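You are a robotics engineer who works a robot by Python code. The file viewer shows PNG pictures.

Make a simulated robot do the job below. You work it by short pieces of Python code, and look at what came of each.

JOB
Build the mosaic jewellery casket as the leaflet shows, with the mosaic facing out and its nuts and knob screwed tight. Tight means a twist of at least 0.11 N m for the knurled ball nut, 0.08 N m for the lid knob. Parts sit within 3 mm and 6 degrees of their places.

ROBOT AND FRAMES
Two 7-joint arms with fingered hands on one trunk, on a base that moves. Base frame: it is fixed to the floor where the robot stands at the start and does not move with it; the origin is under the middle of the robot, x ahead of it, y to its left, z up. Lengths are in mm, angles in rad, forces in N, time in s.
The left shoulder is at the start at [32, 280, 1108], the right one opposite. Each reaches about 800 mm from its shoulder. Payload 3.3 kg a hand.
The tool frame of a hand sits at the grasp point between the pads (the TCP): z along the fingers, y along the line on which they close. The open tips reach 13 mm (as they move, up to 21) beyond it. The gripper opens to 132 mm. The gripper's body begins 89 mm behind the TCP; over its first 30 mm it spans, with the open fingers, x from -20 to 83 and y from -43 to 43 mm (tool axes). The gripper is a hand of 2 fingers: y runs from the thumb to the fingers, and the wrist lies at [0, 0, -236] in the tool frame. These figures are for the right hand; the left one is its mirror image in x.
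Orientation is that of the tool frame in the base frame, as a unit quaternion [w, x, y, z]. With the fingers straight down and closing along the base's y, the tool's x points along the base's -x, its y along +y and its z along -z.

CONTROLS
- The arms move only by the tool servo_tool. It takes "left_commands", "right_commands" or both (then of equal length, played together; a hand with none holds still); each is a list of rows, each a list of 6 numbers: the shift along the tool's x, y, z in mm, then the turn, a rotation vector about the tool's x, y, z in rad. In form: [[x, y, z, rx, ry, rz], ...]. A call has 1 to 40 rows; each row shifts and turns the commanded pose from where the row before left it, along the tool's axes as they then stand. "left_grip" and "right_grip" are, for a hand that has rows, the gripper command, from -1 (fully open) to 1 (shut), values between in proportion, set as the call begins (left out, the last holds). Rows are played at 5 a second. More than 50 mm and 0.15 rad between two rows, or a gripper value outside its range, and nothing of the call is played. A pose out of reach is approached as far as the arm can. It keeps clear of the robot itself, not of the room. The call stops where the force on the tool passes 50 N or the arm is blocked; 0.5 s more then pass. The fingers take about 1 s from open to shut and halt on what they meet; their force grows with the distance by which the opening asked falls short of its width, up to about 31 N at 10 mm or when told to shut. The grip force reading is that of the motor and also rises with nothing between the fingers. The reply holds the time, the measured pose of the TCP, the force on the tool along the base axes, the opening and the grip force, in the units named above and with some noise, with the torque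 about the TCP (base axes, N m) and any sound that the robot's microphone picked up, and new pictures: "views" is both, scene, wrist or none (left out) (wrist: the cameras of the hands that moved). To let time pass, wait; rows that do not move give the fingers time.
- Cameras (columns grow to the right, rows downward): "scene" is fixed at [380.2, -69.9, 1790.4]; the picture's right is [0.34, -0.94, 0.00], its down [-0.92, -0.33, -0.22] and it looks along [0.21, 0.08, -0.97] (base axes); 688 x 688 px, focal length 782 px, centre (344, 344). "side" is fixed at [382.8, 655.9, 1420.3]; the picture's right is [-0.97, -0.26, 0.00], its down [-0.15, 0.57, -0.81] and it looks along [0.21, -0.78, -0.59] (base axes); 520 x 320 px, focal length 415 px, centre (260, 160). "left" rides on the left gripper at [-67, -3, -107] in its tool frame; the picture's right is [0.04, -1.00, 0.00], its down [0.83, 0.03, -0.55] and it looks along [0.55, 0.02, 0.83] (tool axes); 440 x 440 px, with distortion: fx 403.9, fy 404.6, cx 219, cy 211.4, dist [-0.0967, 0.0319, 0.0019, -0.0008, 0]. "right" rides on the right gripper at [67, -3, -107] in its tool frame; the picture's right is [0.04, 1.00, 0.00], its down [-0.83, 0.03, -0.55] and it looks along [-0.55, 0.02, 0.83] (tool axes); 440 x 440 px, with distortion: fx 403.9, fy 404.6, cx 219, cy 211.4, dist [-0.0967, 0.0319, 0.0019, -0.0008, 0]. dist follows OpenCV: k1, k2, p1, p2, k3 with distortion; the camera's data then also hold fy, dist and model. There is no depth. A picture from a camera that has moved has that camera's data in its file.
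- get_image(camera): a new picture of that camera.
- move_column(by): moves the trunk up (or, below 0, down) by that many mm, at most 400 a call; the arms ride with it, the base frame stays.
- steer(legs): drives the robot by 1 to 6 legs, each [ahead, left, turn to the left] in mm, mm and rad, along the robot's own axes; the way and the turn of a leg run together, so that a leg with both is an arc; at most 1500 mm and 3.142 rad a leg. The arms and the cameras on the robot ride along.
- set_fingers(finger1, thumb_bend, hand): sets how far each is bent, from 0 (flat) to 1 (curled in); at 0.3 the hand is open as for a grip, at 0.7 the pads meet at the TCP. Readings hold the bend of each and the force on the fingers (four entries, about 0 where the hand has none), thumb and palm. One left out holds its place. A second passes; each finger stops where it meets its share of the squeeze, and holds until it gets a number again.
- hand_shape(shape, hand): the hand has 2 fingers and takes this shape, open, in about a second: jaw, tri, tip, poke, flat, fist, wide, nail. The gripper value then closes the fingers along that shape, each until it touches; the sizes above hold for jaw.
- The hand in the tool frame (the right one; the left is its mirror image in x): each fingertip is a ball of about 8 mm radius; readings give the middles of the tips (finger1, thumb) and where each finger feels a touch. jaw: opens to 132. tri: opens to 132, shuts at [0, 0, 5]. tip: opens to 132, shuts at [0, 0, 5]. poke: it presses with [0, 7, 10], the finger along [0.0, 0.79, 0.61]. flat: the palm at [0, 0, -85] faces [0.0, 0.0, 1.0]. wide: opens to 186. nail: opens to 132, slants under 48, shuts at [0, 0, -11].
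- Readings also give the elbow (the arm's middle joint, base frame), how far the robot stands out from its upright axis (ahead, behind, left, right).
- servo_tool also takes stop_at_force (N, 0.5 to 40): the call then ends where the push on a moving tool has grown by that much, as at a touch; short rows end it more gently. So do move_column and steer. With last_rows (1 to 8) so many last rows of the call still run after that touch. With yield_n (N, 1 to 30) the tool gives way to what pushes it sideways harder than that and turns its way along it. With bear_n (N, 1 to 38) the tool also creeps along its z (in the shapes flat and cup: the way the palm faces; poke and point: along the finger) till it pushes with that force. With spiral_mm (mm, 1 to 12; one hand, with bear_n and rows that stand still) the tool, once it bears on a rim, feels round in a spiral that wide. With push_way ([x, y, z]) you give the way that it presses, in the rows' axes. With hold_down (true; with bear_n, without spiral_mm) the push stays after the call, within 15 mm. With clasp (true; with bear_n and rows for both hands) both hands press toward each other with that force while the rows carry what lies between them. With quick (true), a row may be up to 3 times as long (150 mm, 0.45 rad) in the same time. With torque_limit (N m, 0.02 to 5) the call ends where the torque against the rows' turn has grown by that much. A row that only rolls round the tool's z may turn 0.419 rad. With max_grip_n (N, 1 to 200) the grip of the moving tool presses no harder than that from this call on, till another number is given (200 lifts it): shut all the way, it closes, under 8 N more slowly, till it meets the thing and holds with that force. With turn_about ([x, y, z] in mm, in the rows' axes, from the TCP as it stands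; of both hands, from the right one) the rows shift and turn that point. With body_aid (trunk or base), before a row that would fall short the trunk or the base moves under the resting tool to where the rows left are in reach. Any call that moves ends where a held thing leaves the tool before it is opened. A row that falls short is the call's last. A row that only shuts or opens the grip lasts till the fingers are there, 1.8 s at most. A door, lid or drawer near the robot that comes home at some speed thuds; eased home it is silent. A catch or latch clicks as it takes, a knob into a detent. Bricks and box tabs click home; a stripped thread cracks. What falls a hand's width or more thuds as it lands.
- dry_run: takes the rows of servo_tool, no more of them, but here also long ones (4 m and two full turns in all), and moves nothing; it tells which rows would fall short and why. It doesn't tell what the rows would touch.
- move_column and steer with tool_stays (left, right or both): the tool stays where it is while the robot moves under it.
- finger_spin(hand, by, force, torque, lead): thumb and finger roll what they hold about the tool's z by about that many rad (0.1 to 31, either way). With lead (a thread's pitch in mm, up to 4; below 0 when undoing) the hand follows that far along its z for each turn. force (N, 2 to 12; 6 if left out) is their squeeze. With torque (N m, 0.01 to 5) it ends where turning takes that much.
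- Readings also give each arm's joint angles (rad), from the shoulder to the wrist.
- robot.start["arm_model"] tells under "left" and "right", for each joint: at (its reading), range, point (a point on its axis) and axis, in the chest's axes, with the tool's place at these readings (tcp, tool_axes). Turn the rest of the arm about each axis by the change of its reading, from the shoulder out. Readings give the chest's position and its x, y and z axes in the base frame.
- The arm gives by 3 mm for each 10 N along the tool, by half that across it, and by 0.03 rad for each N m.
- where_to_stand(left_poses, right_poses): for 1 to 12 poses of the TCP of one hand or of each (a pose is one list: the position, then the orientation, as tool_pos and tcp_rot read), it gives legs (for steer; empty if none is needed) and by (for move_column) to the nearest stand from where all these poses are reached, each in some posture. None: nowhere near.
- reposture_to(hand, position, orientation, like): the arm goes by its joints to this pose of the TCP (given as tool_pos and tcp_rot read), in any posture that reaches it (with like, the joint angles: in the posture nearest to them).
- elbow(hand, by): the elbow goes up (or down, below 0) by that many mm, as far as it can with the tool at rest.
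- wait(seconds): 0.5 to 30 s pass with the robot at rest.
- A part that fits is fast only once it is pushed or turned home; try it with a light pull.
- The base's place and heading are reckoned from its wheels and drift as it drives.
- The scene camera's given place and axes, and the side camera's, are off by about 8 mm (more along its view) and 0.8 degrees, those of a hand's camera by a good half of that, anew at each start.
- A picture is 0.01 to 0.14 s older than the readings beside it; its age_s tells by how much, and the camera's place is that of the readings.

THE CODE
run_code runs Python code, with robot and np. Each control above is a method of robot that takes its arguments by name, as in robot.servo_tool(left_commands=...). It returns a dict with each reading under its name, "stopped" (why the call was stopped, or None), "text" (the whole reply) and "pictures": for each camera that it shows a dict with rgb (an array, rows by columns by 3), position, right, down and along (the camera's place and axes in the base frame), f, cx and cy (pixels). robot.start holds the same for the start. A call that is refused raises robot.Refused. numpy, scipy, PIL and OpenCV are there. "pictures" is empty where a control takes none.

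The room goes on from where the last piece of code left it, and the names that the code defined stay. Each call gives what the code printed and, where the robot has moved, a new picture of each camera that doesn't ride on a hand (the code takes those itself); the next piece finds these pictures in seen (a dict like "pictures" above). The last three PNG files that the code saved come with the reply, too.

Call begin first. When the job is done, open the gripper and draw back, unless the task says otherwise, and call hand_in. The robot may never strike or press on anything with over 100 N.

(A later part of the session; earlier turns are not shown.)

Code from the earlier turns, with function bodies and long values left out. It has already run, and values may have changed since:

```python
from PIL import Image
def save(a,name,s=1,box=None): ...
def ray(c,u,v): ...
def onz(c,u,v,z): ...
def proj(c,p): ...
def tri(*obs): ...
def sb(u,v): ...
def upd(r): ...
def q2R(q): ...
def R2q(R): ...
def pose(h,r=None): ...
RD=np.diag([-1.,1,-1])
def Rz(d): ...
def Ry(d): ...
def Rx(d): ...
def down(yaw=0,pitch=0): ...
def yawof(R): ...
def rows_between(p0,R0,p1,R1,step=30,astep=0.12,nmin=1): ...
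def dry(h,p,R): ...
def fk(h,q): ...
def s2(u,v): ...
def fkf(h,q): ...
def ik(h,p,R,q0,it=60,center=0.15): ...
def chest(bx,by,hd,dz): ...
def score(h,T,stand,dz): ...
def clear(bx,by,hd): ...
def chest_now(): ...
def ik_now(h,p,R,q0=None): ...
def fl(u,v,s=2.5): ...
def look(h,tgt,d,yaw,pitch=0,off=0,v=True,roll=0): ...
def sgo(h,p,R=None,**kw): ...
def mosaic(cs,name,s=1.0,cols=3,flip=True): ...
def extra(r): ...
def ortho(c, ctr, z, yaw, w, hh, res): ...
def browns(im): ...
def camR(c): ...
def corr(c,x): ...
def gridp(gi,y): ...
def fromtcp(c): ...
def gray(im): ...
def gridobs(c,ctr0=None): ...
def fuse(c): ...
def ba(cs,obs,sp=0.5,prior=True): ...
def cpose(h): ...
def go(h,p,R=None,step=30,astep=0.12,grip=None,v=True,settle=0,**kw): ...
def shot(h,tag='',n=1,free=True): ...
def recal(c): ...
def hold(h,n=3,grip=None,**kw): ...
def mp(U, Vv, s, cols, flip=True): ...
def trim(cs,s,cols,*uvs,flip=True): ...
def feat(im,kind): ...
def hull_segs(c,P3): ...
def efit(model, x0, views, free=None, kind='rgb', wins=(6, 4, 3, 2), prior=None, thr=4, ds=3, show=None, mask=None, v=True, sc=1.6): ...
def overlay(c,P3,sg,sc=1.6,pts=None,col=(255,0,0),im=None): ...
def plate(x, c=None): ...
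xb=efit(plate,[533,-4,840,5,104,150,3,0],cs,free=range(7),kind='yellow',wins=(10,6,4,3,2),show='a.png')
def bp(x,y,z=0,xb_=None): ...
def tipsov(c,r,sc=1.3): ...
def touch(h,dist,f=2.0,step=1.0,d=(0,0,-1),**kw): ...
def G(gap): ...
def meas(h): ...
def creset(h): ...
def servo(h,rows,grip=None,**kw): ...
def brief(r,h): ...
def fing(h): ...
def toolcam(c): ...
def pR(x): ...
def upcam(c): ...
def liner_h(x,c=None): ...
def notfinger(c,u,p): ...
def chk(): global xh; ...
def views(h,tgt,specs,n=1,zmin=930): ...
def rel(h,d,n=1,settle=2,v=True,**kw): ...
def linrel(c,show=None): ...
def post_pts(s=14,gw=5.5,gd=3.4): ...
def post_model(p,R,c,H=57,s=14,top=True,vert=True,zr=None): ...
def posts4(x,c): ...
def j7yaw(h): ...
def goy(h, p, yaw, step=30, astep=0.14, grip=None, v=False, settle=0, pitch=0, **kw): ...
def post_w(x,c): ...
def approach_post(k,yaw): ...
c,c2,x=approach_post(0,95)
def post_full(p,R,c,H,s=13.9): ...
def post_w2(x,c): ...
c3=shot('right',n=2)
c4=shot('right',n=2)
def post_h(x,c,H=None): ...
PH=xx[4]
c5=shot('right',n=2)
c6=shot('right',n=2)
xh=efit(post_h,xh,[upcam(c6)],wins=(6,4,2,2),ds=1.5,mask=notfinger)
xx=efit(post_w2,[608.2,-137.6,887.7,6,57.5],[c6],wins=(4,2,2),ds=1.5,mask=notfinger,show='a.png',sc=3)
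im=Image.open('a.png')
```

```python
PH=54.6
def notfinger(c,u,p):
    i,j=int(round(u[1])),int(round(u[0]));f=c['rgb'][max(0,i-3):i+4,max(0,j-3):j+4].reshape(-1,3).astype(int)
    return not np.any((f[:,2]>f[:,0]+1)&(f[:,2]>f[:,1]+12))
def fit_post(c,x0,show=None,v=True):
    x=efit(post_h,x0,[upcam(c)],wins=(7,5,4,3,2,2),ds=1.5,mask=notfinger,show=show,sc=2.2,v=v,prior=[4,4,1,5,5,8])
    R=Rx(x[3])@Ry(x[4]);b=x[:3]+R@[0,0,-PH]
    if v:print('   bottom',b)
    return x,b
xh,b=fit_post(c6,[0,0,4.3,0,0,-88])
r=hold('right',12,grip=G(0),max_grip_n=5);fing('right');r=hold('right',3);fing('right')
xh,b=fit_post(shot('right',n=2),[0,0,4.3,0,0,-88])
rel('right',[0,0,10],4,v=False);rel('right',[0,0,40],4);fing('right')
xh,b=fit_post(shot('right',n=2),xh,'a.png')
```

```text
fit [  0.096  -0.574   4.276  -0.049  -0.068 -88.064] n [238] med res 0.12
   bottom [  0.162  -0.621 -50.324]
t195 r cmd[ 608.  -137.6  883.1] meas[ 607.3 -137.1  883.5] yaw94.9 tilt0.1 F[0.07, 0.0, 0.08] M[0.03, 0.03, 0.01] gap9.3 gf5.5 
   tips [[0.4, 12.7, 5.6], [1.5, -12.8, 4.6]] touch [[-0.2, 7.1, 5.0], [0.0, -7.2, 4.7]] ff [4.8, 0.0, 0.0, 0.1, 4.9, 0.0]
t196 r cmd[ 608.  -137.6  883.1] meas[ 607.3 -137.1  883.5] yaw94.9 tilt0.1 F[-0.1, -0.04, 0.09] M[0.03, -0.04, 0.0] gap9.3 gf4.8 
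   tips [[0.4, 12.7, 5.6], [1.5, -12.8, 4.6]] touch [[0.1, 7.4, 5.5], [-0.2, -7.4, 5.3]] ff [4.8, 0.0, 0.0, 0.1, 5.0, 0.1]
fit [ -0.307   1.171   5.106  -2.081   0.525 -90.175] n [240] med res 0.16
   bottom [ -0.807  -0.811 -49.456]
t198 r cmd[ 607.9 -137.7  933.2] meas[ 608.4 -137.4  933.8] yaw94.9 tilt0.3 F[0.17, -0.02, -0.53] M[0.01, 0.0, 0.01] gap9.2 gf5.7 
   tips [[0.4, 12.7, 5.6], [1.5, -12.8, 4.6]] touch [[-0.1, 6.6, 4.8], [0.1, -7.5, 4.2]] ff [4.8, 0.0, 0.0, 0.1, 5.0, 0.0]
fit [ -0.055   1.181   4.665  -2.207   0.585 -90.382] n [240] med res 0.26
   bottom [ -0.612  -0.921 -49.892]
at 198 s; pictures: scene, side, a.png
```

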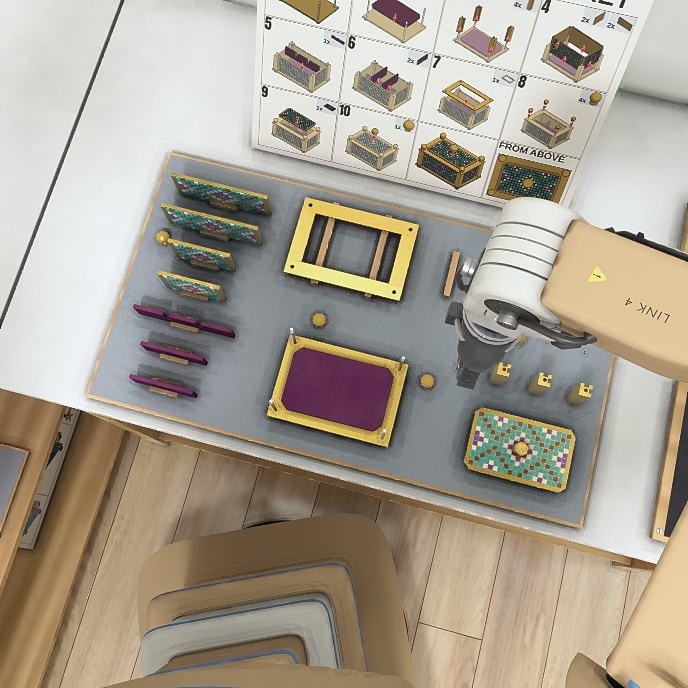

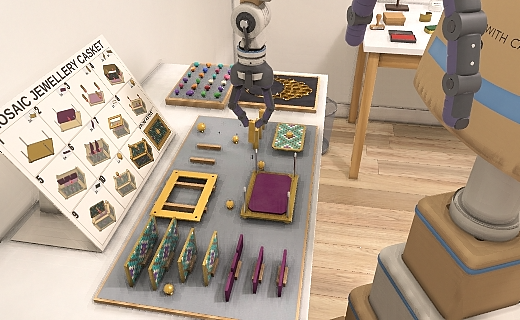

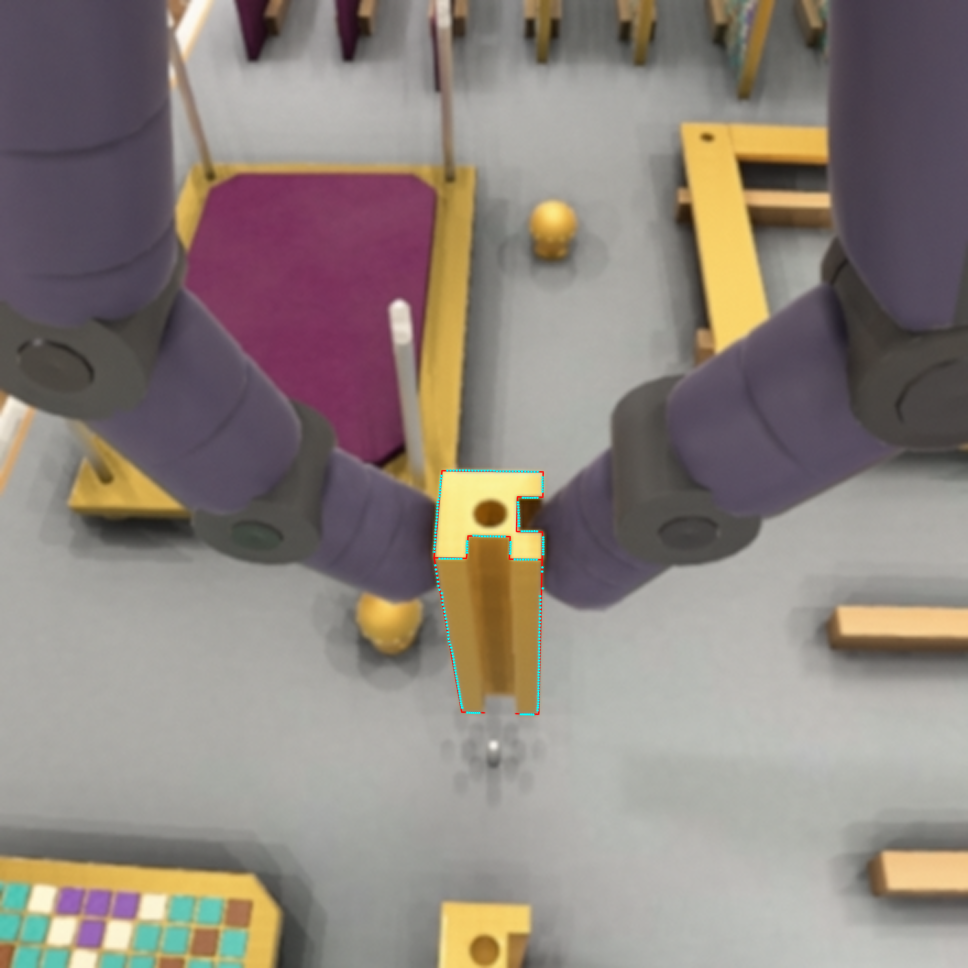

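```python
def hand_for(Pw,Rw,pb,Rp):
    Ru=Rw@Rp.T;return np.array(Pw,float)-Ru@pb,Ru@RD
def Rh(x): return Rx(x[3])@Ry(x[4])@Rz(x[5])
RODS={'NL':(-43,66),'FL':(43,66),'NR':(-43,-66),'FR':(43,-66)};ROT={'NL':0,'FL':-90,'NR':90,'FR':180}
xb[:2]=[532.1,-8.7]
def rod_lines(c,p,z0,z1,rad=1.9):
    v=p[:2]-c['position'][:2];v/=np.linalg.norm(v);n=np.array([-v[1],v[0],0])*rad
    return np.array([p+n+[0,0,z0],p+n+[0,0,z1],p-n+[0,0,z0],p-n+[0,0,z1]]),[(0,1),(2,3)]
def join(*ms):
    P=[];S=[];n=0
    for p,s in ms:
        P.append(p);S+=[(i+n,j+n) for i,j in s];n+=len(p)
    return np.vstack(P),S
def base_model(x,c,rods=RODS,ztop=40,liner=False):
    R=Rz(x[3]);a,b=51.8,74.75;ms=[]
    o=np.array([(a,b,0),(-a,b,0),(-a,-b,0),(a,-b,0)]);vl=R.T@(c['position']-x[:3])
    sg=[(i,(i+1)%4) for i in range(4)]
    ms.append((o@R.T+x[:3],sg))
    for k in rods: ms.append(rod_lines(c,x[:3]+R@np.r_[RODS[k],0],2,ztop))
    return join(*ms)
def post_target(k,xh,b,z):
    return hand_for(bp(*RODS[k],z),Rz(xb[3]+ROT[k]),b,Rh(xh))
p,R=cpose('right');go('right',[p[0],p[1],990],v=False)
p,R=post_target('NL',xh,b,95);sgo('right',p,R,step=20,settle=2)
c=shot('right',n=2);xh,b=fit_post(c,xh)
p,R=post_target('NL',xh,b,71);go('right',p,R,step=6,settle=2,stop_at_force=3)
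c=shot('right',n=2);xh,b=fit_post(c,xh)
x=efit(lambda x,c:base_model(x,c,['NL']),xb[:4],[c],wins=(4,3,2),ds=2,mask=notfinger,prior=[2,2,0.1,0.3],show='a.png',sc=2.4)
print('post bottom',c['tcp']+c['Rt']@RD@b,'rod',bp(*RODS['NL'],0,x))
```

```text
t202 r cmd[484.4  53.6 988.2] meas[483.8  54.2 987.3] yaw95.3 tilt2.3 F[0.0, 0.09, -0.75] M[-0.03, 0.0, -0.01] gap9.3 gf4.3 
fit [  0.082   0.947   4.582  -1.786   1.05  -90.648] n [245] med res 0.26
   bottom [ -0.918  -0.755 -49.982]
t204 r cmd[484.2  53.5 964.4] meas[483.7  54.8 964.4] yaw95.6 tilt1.8 F[0.23, -0.24, -0.4] M[-0.04, -0.03, 0.0] gap9.3 gf4.7 
fit [  0.066   0.94    4.619  -1.754   1.091 -90.659] n [244] med res 0.29
   bottom [ -0.974  -0.731 -49.946]
fit [531.206  -8.965 844.507   4.928] n [232] med res 0.10
post bottom [483.375  54.275 914.404] rod [482.696  53.098 844.507]
at 204 s; pictures: scene, side, a.png
```

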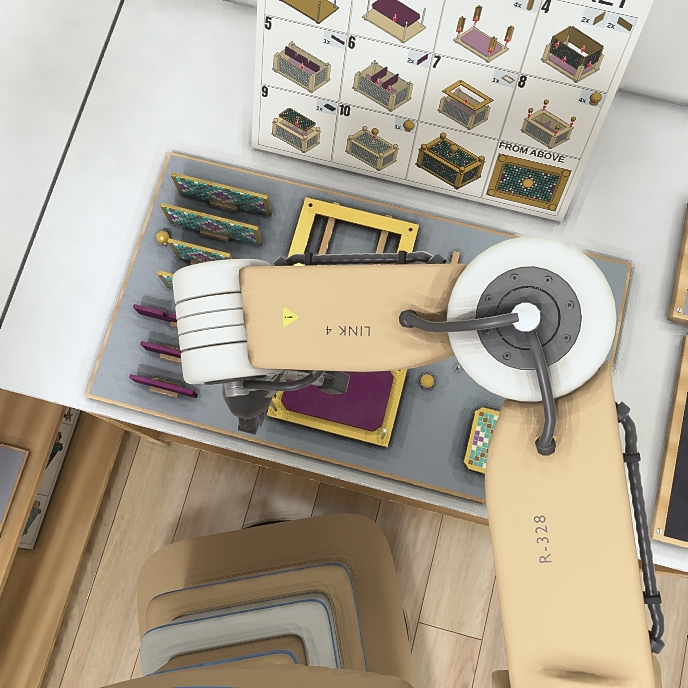

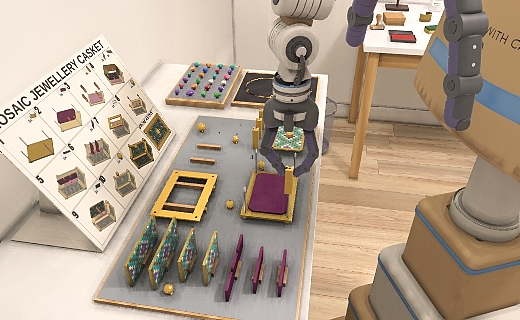

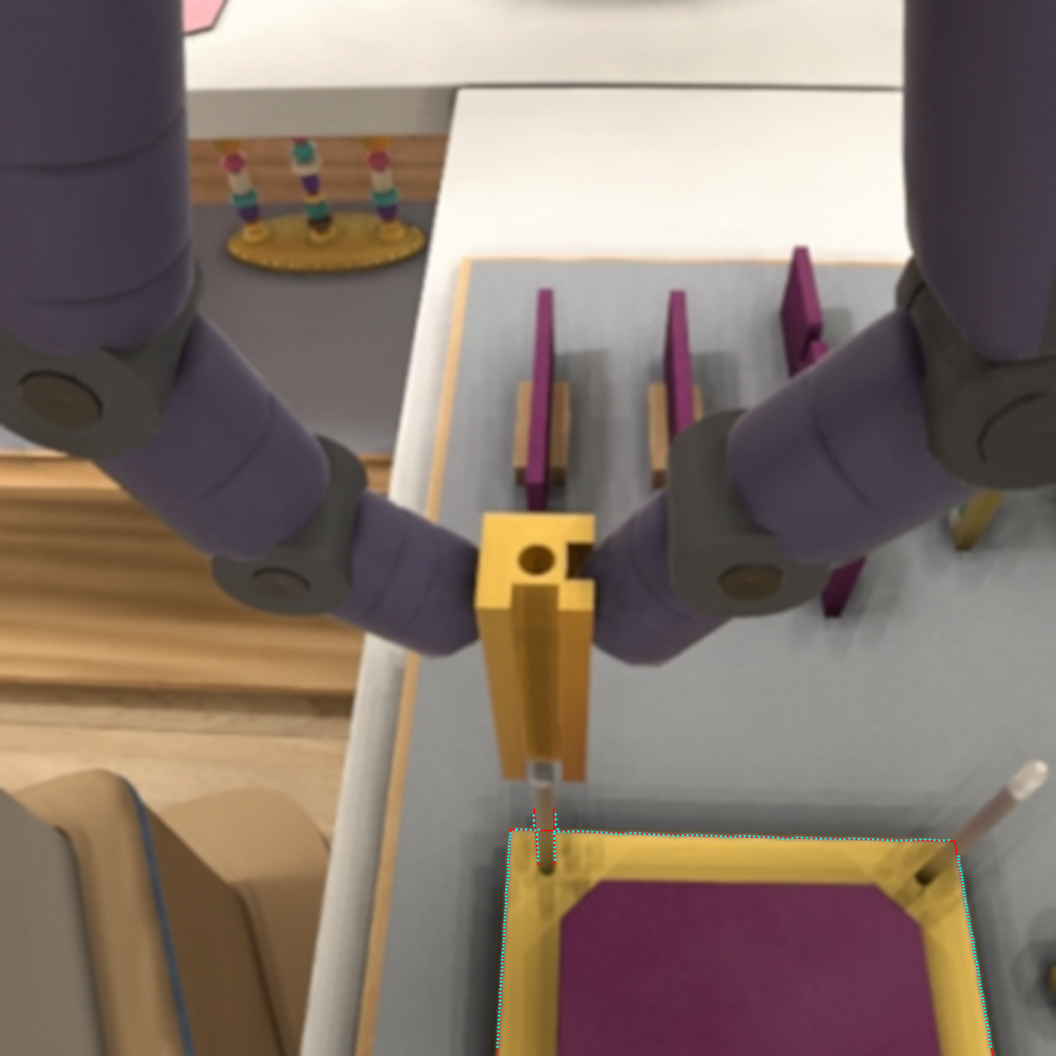

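```python
rod=(bp(*RODS['NL'])+bp(*RODS['NL'],0,x))/2
p,R=hand_for([rod[0],rod[1],913],Rz(5),b,Rh(xh));go('right',p,R,v=False)
r=touch('right',16,2.0,1.0);fing('right')
c=shot('right',n=2);xh2,b2=fit_post(c,xh,'a.png');print('post bottom',c['tcp']+c['Rt']@RD@b2)
```

```text
t206 r cmd[484.1  53.4 962.1] meas[484.9  53.9 962.1] yaw95.5 tilt1.9 F[-0.2, 0.0, -0.1] M[-0.01, 0.0, -0.02] gap8.7 gf5.0 stopped in row 3 (right hand): the force on the tool changed by as much as was asked; the commanded pose now l
   tips [[-0.5, 11.0, 4.1], [-0.1, -12.4, 3.5]] touch [[-1.6, 5.2, 3.7], [-1.2, -5.2, 3.4]] ff [3.7, 0.0, 0.0, 0.1, 3.2, 0.0]
fit [  1.363  -1.353   5.583   0.475   0.902 -85.26 ] n [225] med res 0.29
   bottom [  0.503  -0.901 -49.008]
post bottom [484.148  55.1   913.1  ]
at 206 s; pictures: scene, side, a.png
```

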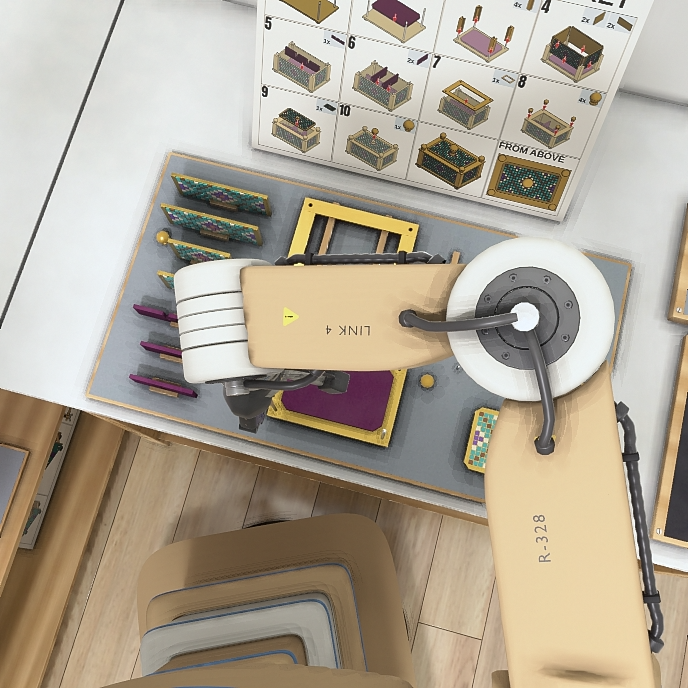

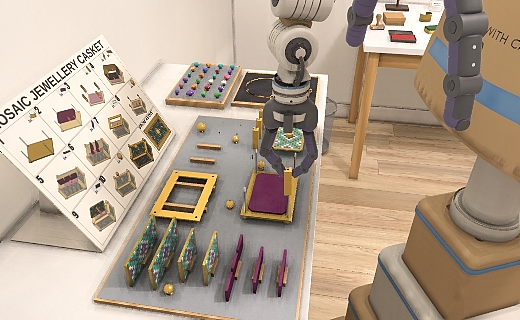

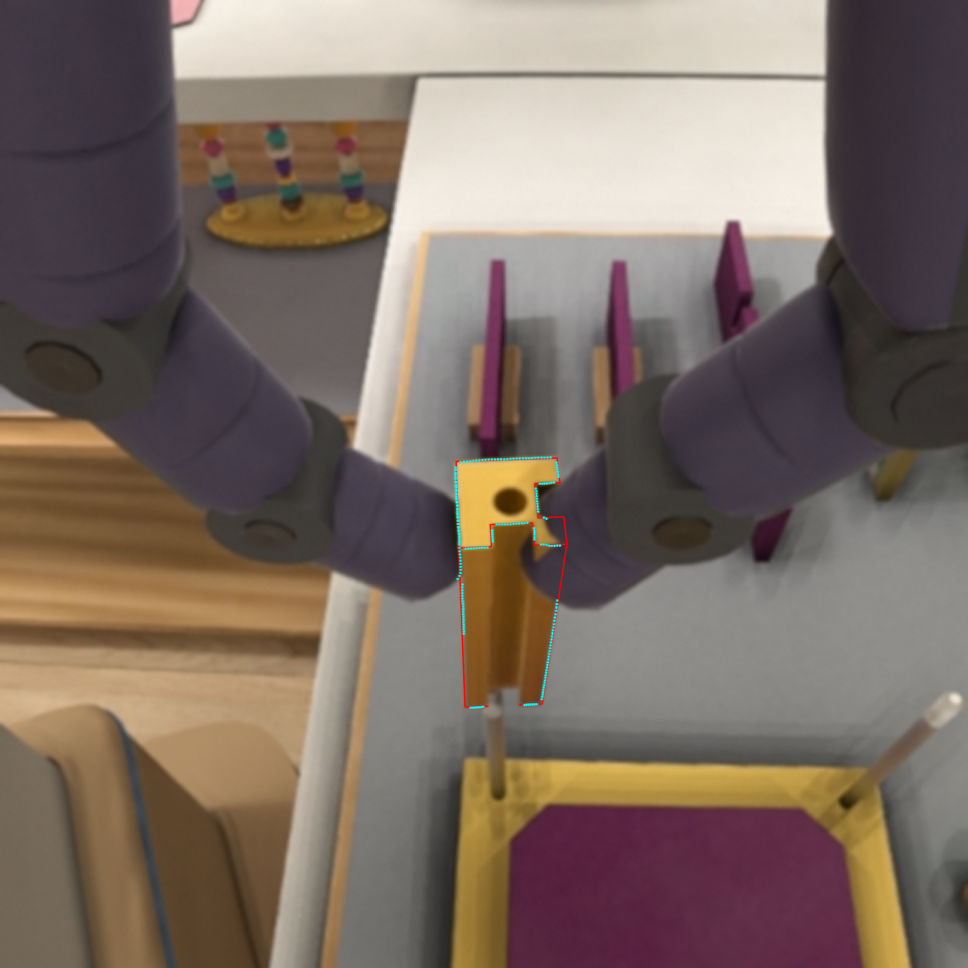

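```python
def post_gap(k,xh,show=None,c=None):
    c=c or shot('right',n=2);xh,b=fit_post(c,xh,v=False)
    x=efit(lambda x,c:base_model(x,c,[k],30),xb[:4],[c],wins=(4,3,2),ds=2,mask=notfinger,prior=[2,2,0.1,0.3],v=False)
    pw=c['tcp']+c['Rt']@RD@b;rod=bp(*RODS[k],0,x);pc,Rc=cpose('right')
    Rw=c['Rt']@RD@Rh(xh)
    print('inhand',xh,'b',b,'\n  post',pw,'rod',rod,'d',(pw-rod)[:2],'cmd-based',(pc+Rc@RD@b),'axis',np.degrees(Rw[:2,2]),'yaw',np.degrees(np.arctan2(Rw[1,0],Rw[0,0])).round(1))
    if show:
        im=overlay(c,*base_model(x,c,[k],66),sc=2.4,col=(0,255,0));save(overlay(upcam(c),*post_h(xh,upcam(c)),sc=2.4,im=im),show)
    return xh,b,pw,rod
post_gap('NL',xh2,c=c)
rel('right',[0,0,3],2);fing('right')
xh,b,pw,rod=post_gap('NL',xh2,'a.png')
```

```text
inhand [  1.341  -1.354   5.616   0.477   0.893 -85.267] b [  0.49   -0.899 -48.975] 
  post [484.149  55.086 913.133] rod [482.593  52.236 844.468] d [1.556 2.85 ] cmd-based [483.376  54.771 913.115] axis [1.946 0.084] yaw 10.3
t206 r cmd[484.1  53.6 965.4] meas[484.5  54.8 965.7] yaw95.5 tilt1.9 F[-0.41, -0.14, -0.15] M[0.02, 0.02, 0.0] gap8.7 gf5.2 
   tips [[-0.5, 11.0, 4.1], [-0.1, -12.4, 3.5]] touch [[-0.1, 5.0, 4.1], [-1.0, -6.3, 3.9]] ff [3.9, 0.0, 0.0, 0.1, 4.4, 0.1]
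inhand [  2.468  -1.567   3.548   0.895   6.103 -90.203] b [ -3.336  -0.719 -50.736] 
  post [484.081  52.003 914.779] rod [483.021  53.519 844.234] d [ 1.06  -1.515] cmd-based [483.589  51.129 914.582] axis [1.816 5.245] yaw 5.4
at 206 s; pictures: scene, side, a.png
```

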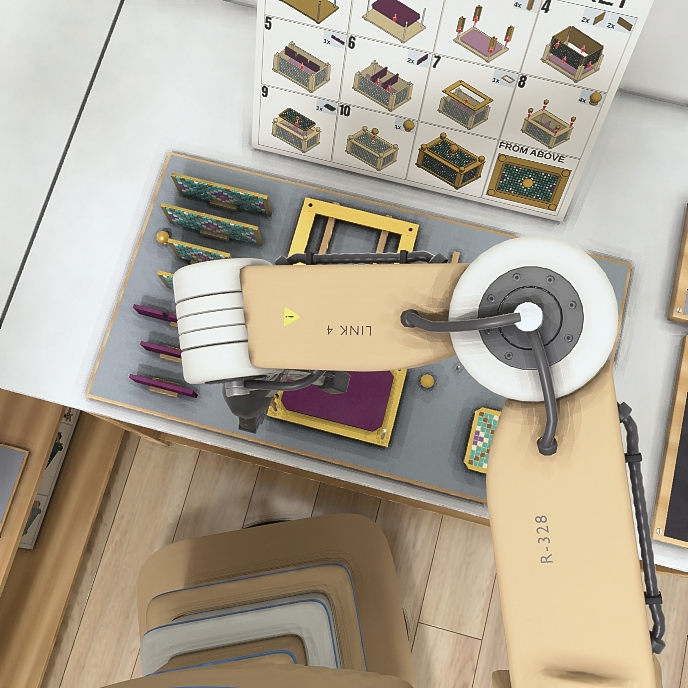

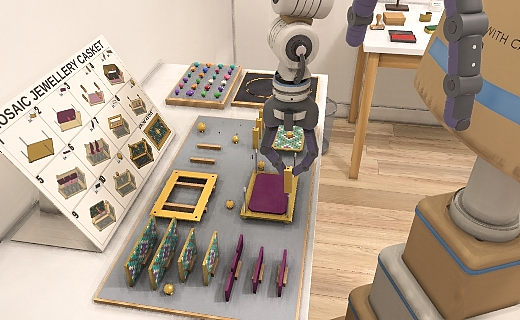

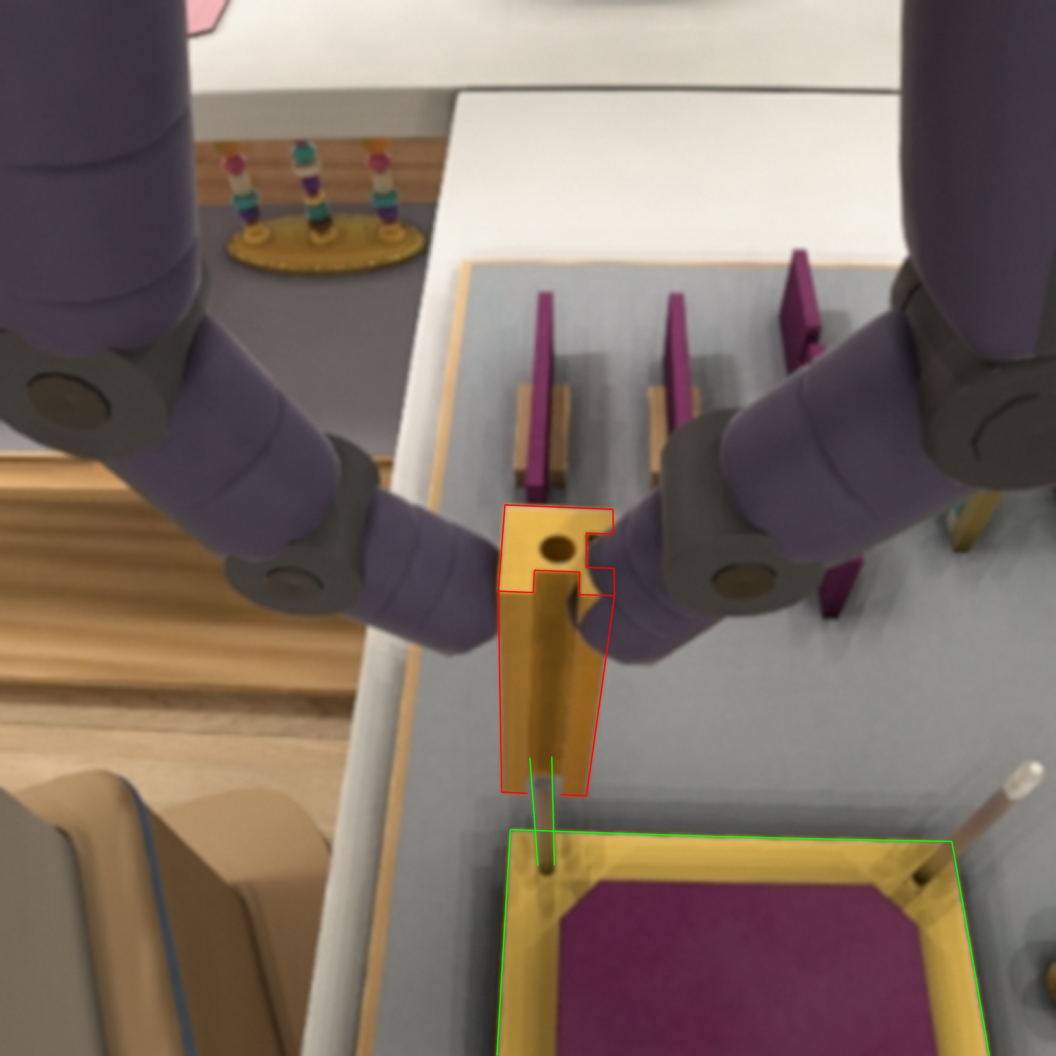

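```python
for i in range(3):
    r=hold('right',2);fing('right');xh,b,pw,rod=post_gap('NL',xh)
```

```text
t207 r cmd[484.1  53.6 965.4] meas[484.5  54.8 965.7] yaw95.5 tilt1.9 F[0.06, -0.18, -0.8] M[-0.01, 0.0, 0.02] gap8.9 gf4.8 
   tips [[-0.5, 11.0, 4.1], [-0.1, -12.4, 3.5]] touch [[-0.2, 4.9, 4.4], [0.9, -9.1, 3.7]] ff [4.6, 0.0, 0.0, 0.1, 5.6, 0.0]
inhand [  2.426  -1.371   3.511  -0.398   6.577 -90.722] b [ -3.828  -1.748 -50.728] 
  post [485.274  51.62  914.707] rod [482.942  53.515 844.241] d [ 2.332 -1.895] cmd-based [484.66   50.741 914.55 ] axis [0.476 5.587] yaw 4.8
t207 r cmd[484.1  53.6 965.4] meas[484.5  54.8 965.7] yaw95.5 tilt1.9 F[-0.04, 0.12, -0.6] M[0.0, 0.03, -0.01] gap8.9 gf4.8 
   tips [[-0.5, 11.0, 4.1], [-0.1, -12.4, 3.5]] touch [[0.1, 5.1, 4.6], [-0.7, -9.4, 3.9]] ff [4.5, 0.1, 0.0, 0.0, 5.6, 0.0]
inhand [  2.358  -1.358   3.504  -0.447   6.626 -91.142] b [ -3.942  -1.781 -50.73 ] 
  post [485.318  51.51  914.702] rod [482.95   53.523 844.238] d [ 2.369 -2.013] cmd-based [484.704  50.631 914.545] axis [0.423 5.631] yaw 4.4
t208 r cmd[484.1  53.6 965.4] meas[484.5  54.8 965.7] yaw95.5 tilt1.9 F[-0.06, -0.02, -1.0] M[-0.01, 0.0, -0.03] gap8.9 gf5.1 
   tips [[-0.5, 11.0, 4.1], [-0.1, -12.4, 3.5]] touch [[-0.7, 5.3, 3.9], [0.3, -9.5, 4.4]] ff [4.6, 0.0, 0.0, 0.0, 5.6, 0.1]
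inhand [  2.386  -1.353   3.47   -0.447   6.648 -91.094] b [ -3.935  -1.776 -50.762] 
  post [485.312  51.516 914.67 ] rod [482.958  53.519 844.244] d [ 2.355 -2.002] cmd-based [484.697  50.637 914.514] axis [0.419 5.653] yaw 4.5
at 208 s; pictures: scene, side
```

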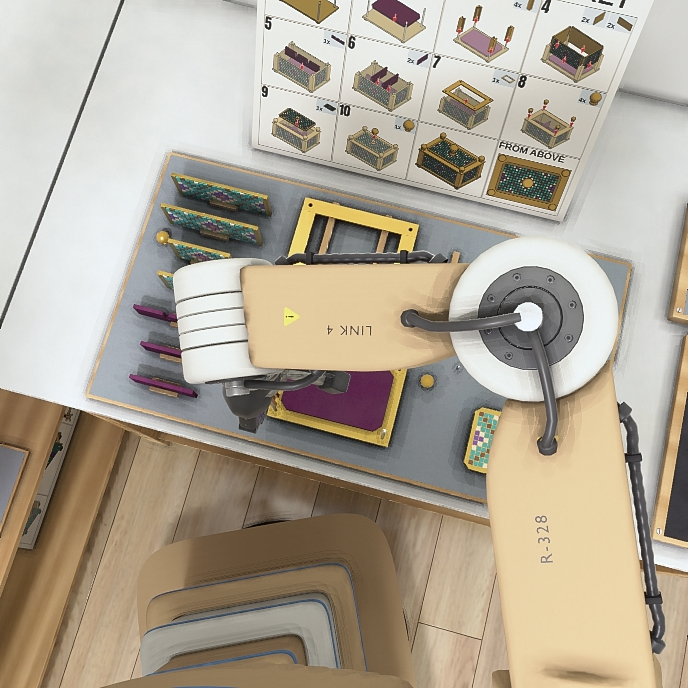

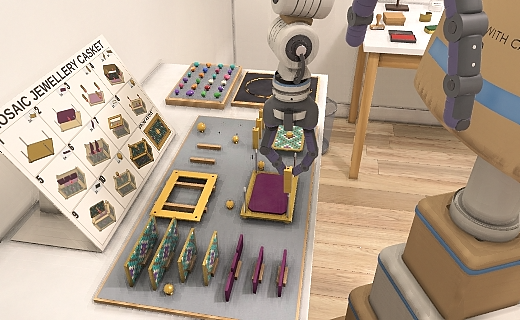

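```python
def align_post(k,xh,b,rod0,z=914.5,tol=0.5,n=8):
    est=[np.array(rod0[:2],float)];bias=[np.zeros(2)]
    for i in range(n):
        t=np.array(rod0[:2])-np.mean(bias,0)
        p,R=hand_for([t[0],t[1],z],Rz(xb[3]+ROT[k]),b,Rh(xh));go('right',p,R,step=3,astep=0.03,settle=2,v=False,stop_at_force=3)
        xh,b,pw,rod=post_gap(k,xh);d=(pw-rod)[:2]
        pc,Rc=cpose('right');bias.append(d-((pc+Rc@RD@b)[:2]-rod0[:2]))
        if np.linalg.norm(d)<tol:break
    return xh,b,d
xh,b,d=align_post('NL',xh,b,np.array([482.8,53.0]))
```

```text
inhand [  2.398  -1.339   3.326  -0.469   7.454 -91.453] b [ -4.685  -1.782 -50.811] 
  post [483.11   51.499 914.614] rod [483.084  52.316 843.773] d [ 0.027 -0.817] cmd-based [482.923  52.147 914.468] axis [-0.044  0.751] yaw 4.5
inhand [  2.436  -1.339   3.252  -0.482   7.538 -91.486] b [ -4.726  -1.795 -50.874] 
  post [484.013  52.271 914.656] rod [483.004  53.312 843.869] d [ 1.009 -1.041] cmd-based [483.028  52.857 914.505] axis [-0.271  0.292] yaw 5.0
inhand [  2.387  -1.334   3.314  -0.519   7.49  -91.555] b [ -4.731  -1.825 -50.818] 
  post [483.875  52.37  914.651] rod [482.967  53.379 843.812] d [ 0.908 -1.009] cmd-based [482.787  53.154 914.581] axis [-0.3    0.241] yaw 5.0
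inhand [  2.387  -1.024   3.137  -1.55    7.623 -91.781] b [ -4.856  -2.488 -50.961] 
  post [483.35   53.072 914.014] rod [483.233  52.972 844.114] d [0.117 0.099] cmd-based [483.099  53.43  914.252] axis [-1.264  0.278] yaw 4.5
at 212 s; pictures: scene, side
```

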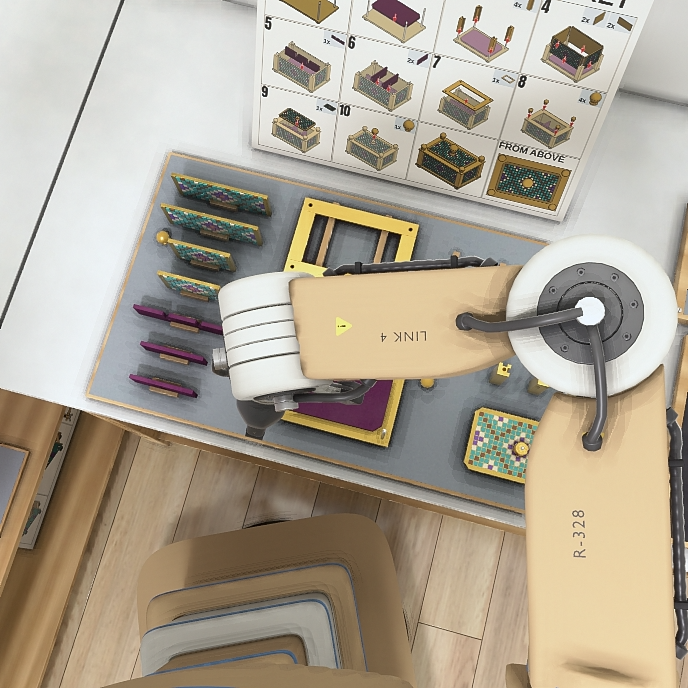

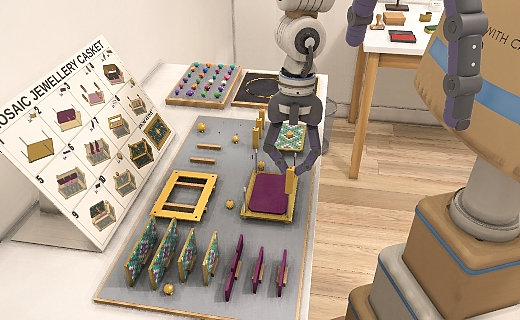

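```python
def bear(h,f,n=2,d=(0,0,-1),**kw):
    p,R=cpose(h);w=[float(x) for x in R.T@np.array(d,float)]
    r=servo(h,[[0]*6]*n,bear_n=f,push_way=w,**kw);print(brief(r,h));return r
r=bear('right',2.0,2);fing('right');print(r['text'][-400:])
xh,b,pw,rod=post_gap('NL',xh,'a.png')
```

```text
t213 r cmd[481.7  51.3 964.4] meas[481.7  51.3 964.4] yaw96.6 tilt7.3 F[0.08, -0.08, -0.84] M[0.0, -0.05, 0.01] gap8.3 gf4.9 
   tips [[-0.3, 10.7, 5.2], [-0.1, -12.4, 3.5]] touch [[-0.3, 4.5, 4.7], [-0.1, -9.7, 4.3]] ff [3.6, 0.0, 0.0, 0.1, 4.5, 0.1]
 -1.901, 1.864, -1.138, 0.07, 0.405]
right_elbow: [538.7, -172.2, 1328.8]
right joints allow a turn about the tool's z of: [2.618, -3.665]
trunk travel left (down, up): [-557.0, 203.0]
robot x, y, heading: [107.0, -30.7, 0.519]
stands out: [487.0, 292.0, 337.0, 398.0]
chest position: [113.4, -27.2, 1275.5]
chest axes: [[0.8681, 0.4962, -0.0133], [-0.4963, 0.8682, 0.0002], [0.0117, 0.0064, 0.9999]]
inhand [  2.339  -1.033   3.205  -1.549   7.618 -91.865] b [ -4.899  -2.496 -50.893] 
  post [483.81   53.112 913.257] rod [483.078  52.895 844.441] d [0.731 0.217] cmd-based [483.795  53.117 913.275] axis [-1.305  0.264] yaw 4.5
at 213 s; pictures: scene, side, a.png
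```

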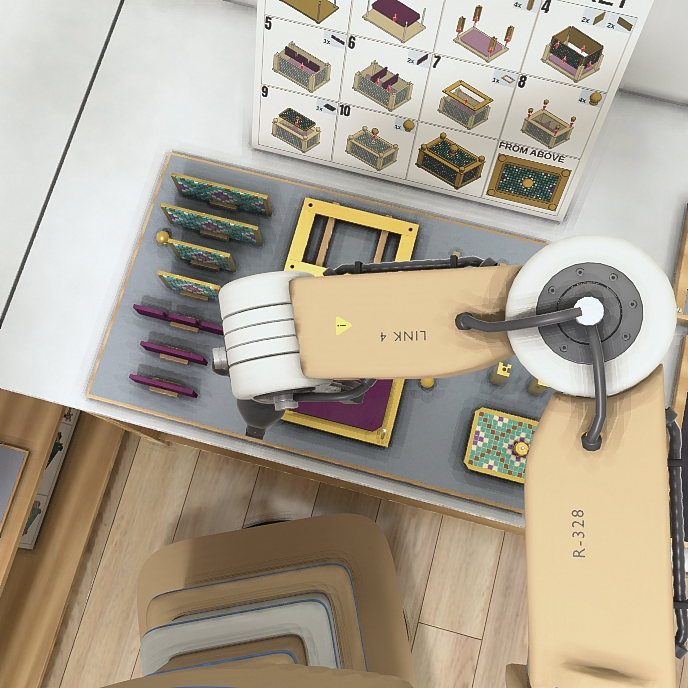

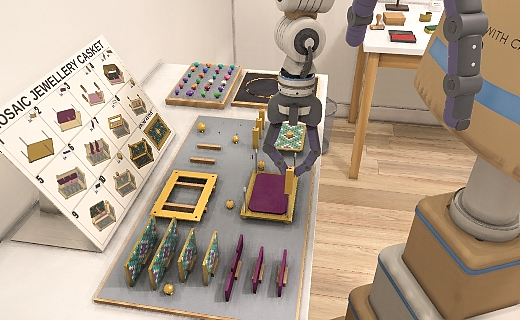

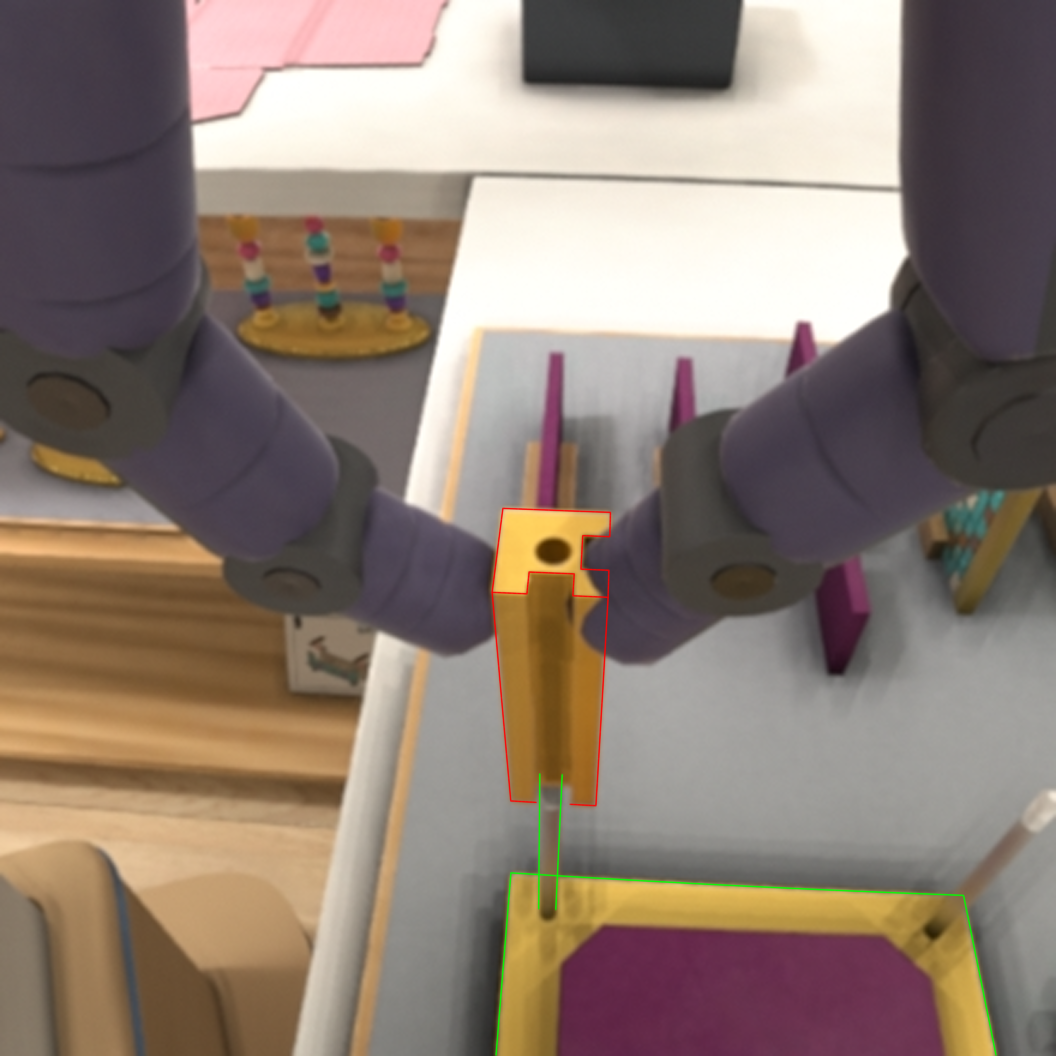

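```python
r=bear('right',2.0,10);fing('right')
xh,b,pw,rod=post_gap('NL',xh,'a.png')
```

```text
t215 r cmd[481.2  51.9 957. ] meas[481.2  51.9 957. ] yaw96.6 tilt7.3 F[0.23, 0.21, -0.65] M[-0.03, -0.02, -0.04] gap8.3 gf4.9 
   tips [[-0.3, 10.7, 5.2], [-0.1, -12.4, 3.5]] touch [[0.1, 5.4, 4.6], [0.7, -9.1, 4.0]] ff [3.6, 0.0, 0.1, 0.0, 4.4, 0.0]
inhand [  2.428  -1.035   3.05   -1.537   7.885 -91.942] b [ -5.062  -2.485 -51.015] 
  post [483.234  53.546 905.711] rod [482.776  53.604 843.426] d [ 0.458 -0.058] cmd-based [483.203  53.526 905.719] axis [-1.268  0.504] yaw 4.4
at 215 s; pictures: scene, side, a.png
```

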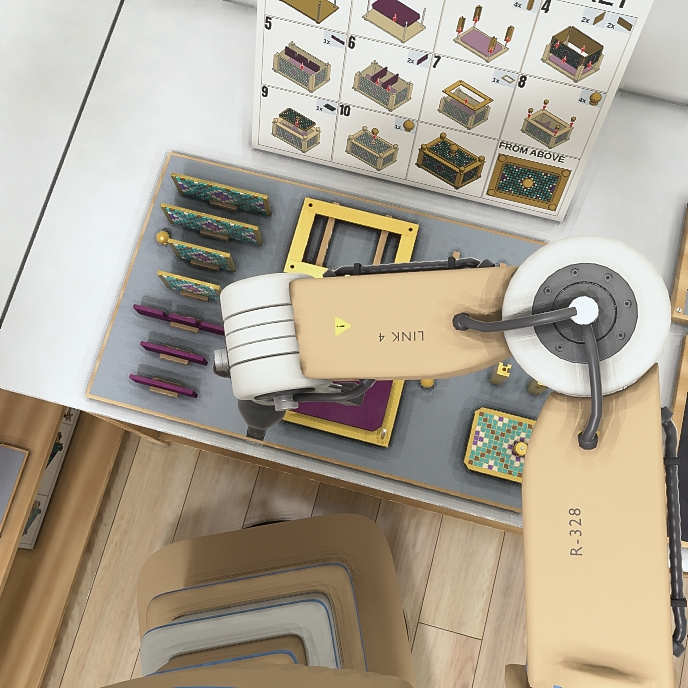

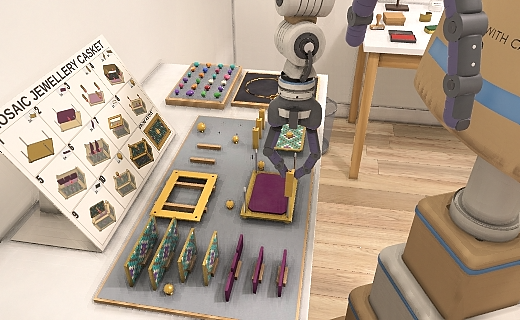

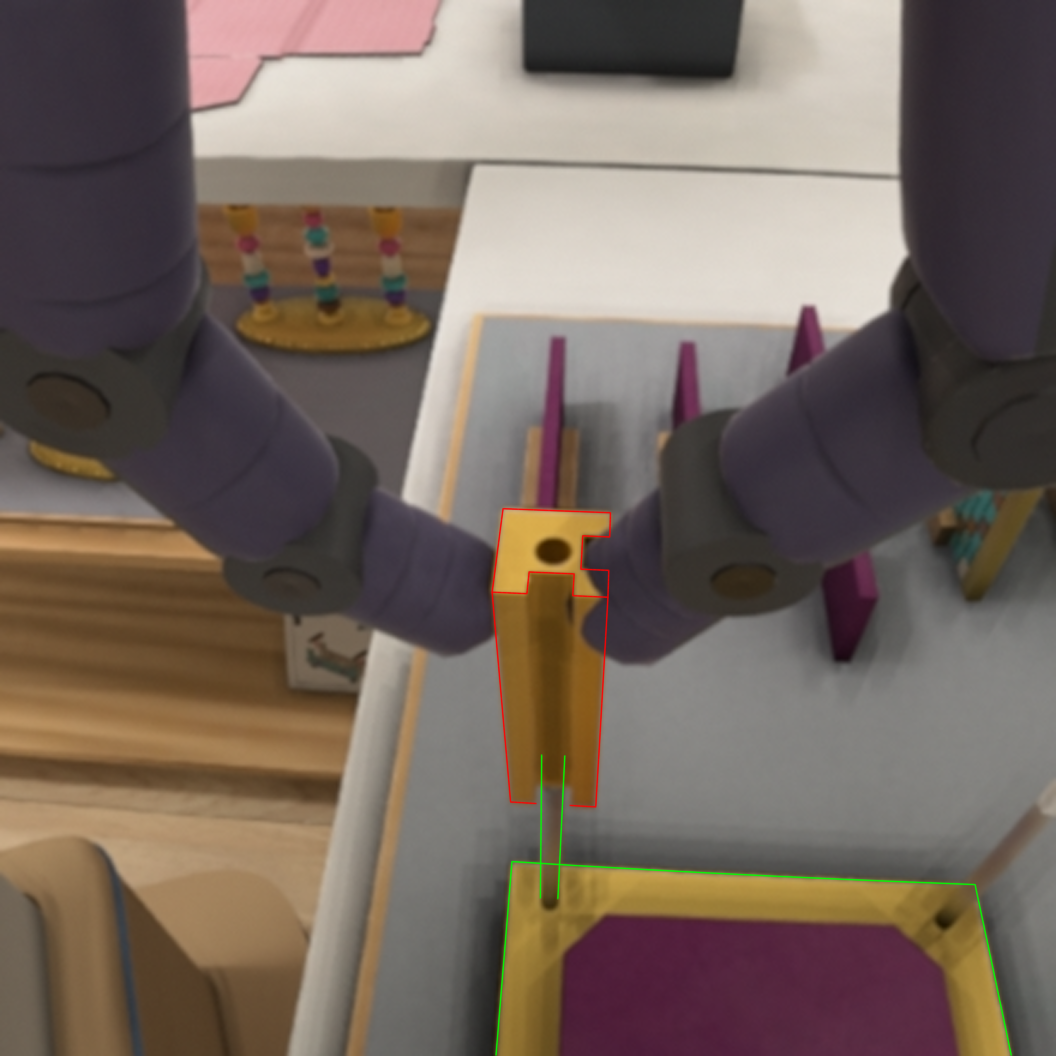

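```python
r=rel('right',[0.6,-0.3,-30],15,stop_at_force=3);fing('right');xh,b,pw,rod=post_gap('NL',xh)
if not r['stopped']:
    r=touch('right',pw[2]-843.4+3,3,1.5);fing('right');xh,b,pw,rod=post_gap('NL',xh,'a.png')
```

```text
t219 r cmd[481.5  51.9 927.2] meas[481.3  52.3 927.3] yaw96.6 tilt7.3 F[-0.29, -0.02, -0.69] M[0.02, 0.04, 0.01] gap8.2 gf5.4 
   tips [[-0.3, 10.7, 5.2], [-0.1, -12.4, 3.5]] touch [[-0.4, 5.2, 5.1], [0.5, -8.5, 4.4]] ff [3.6, 0.0, 0.0, 0.0, 4.2, 0.1]
inhand [  2.192  -1.089   3.213  -1.393   8.051 -92.999] b [ -5.456  -2.403 -50.833] 
  post [483.471  53.412 876.16 ] rod [482.86   54.024 844.119] d [ 0.612 -0.612] cmd-based [483.565  53.182 876.032] axis [-1.257  0.676] yaw 3.4
t224 r cmd[481.3  51.7 896.7] meas[480.8  51.2 896.7] yaw96.6 tilt7.2 F[0.4, -0.6, -0.6] M[-0.02, -0.01, 0.01] gap8.2 gf5.0 stopped in row 22 (right hand): the force on the tool changed by as much as was asked; the commanded pose now 
   tips [[-0.6, 9.5, 3.7], [-0.1, -12.4, 3.5]] touch [[0.2, 3.7, 4.4], [-1.6, -8.1, 1.9]] ff [3.5, 0.0, 0.0, 0.1, 8.4, 0.0]
inhand [  2.009  -1.95    3.333  -1.124   7.55  -92.257] b [ -5.165  -3.012 -50.783] 
  post [483.543  52.897 845.61 ] rod [483.063  53.764 843.436] d [ 0.48  -0.867] cmd-based [483.883  53.273 845.616] axis [-0.899  0.228] yaw 4.1
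at 224 s; pictures: scene, side, a.png
```

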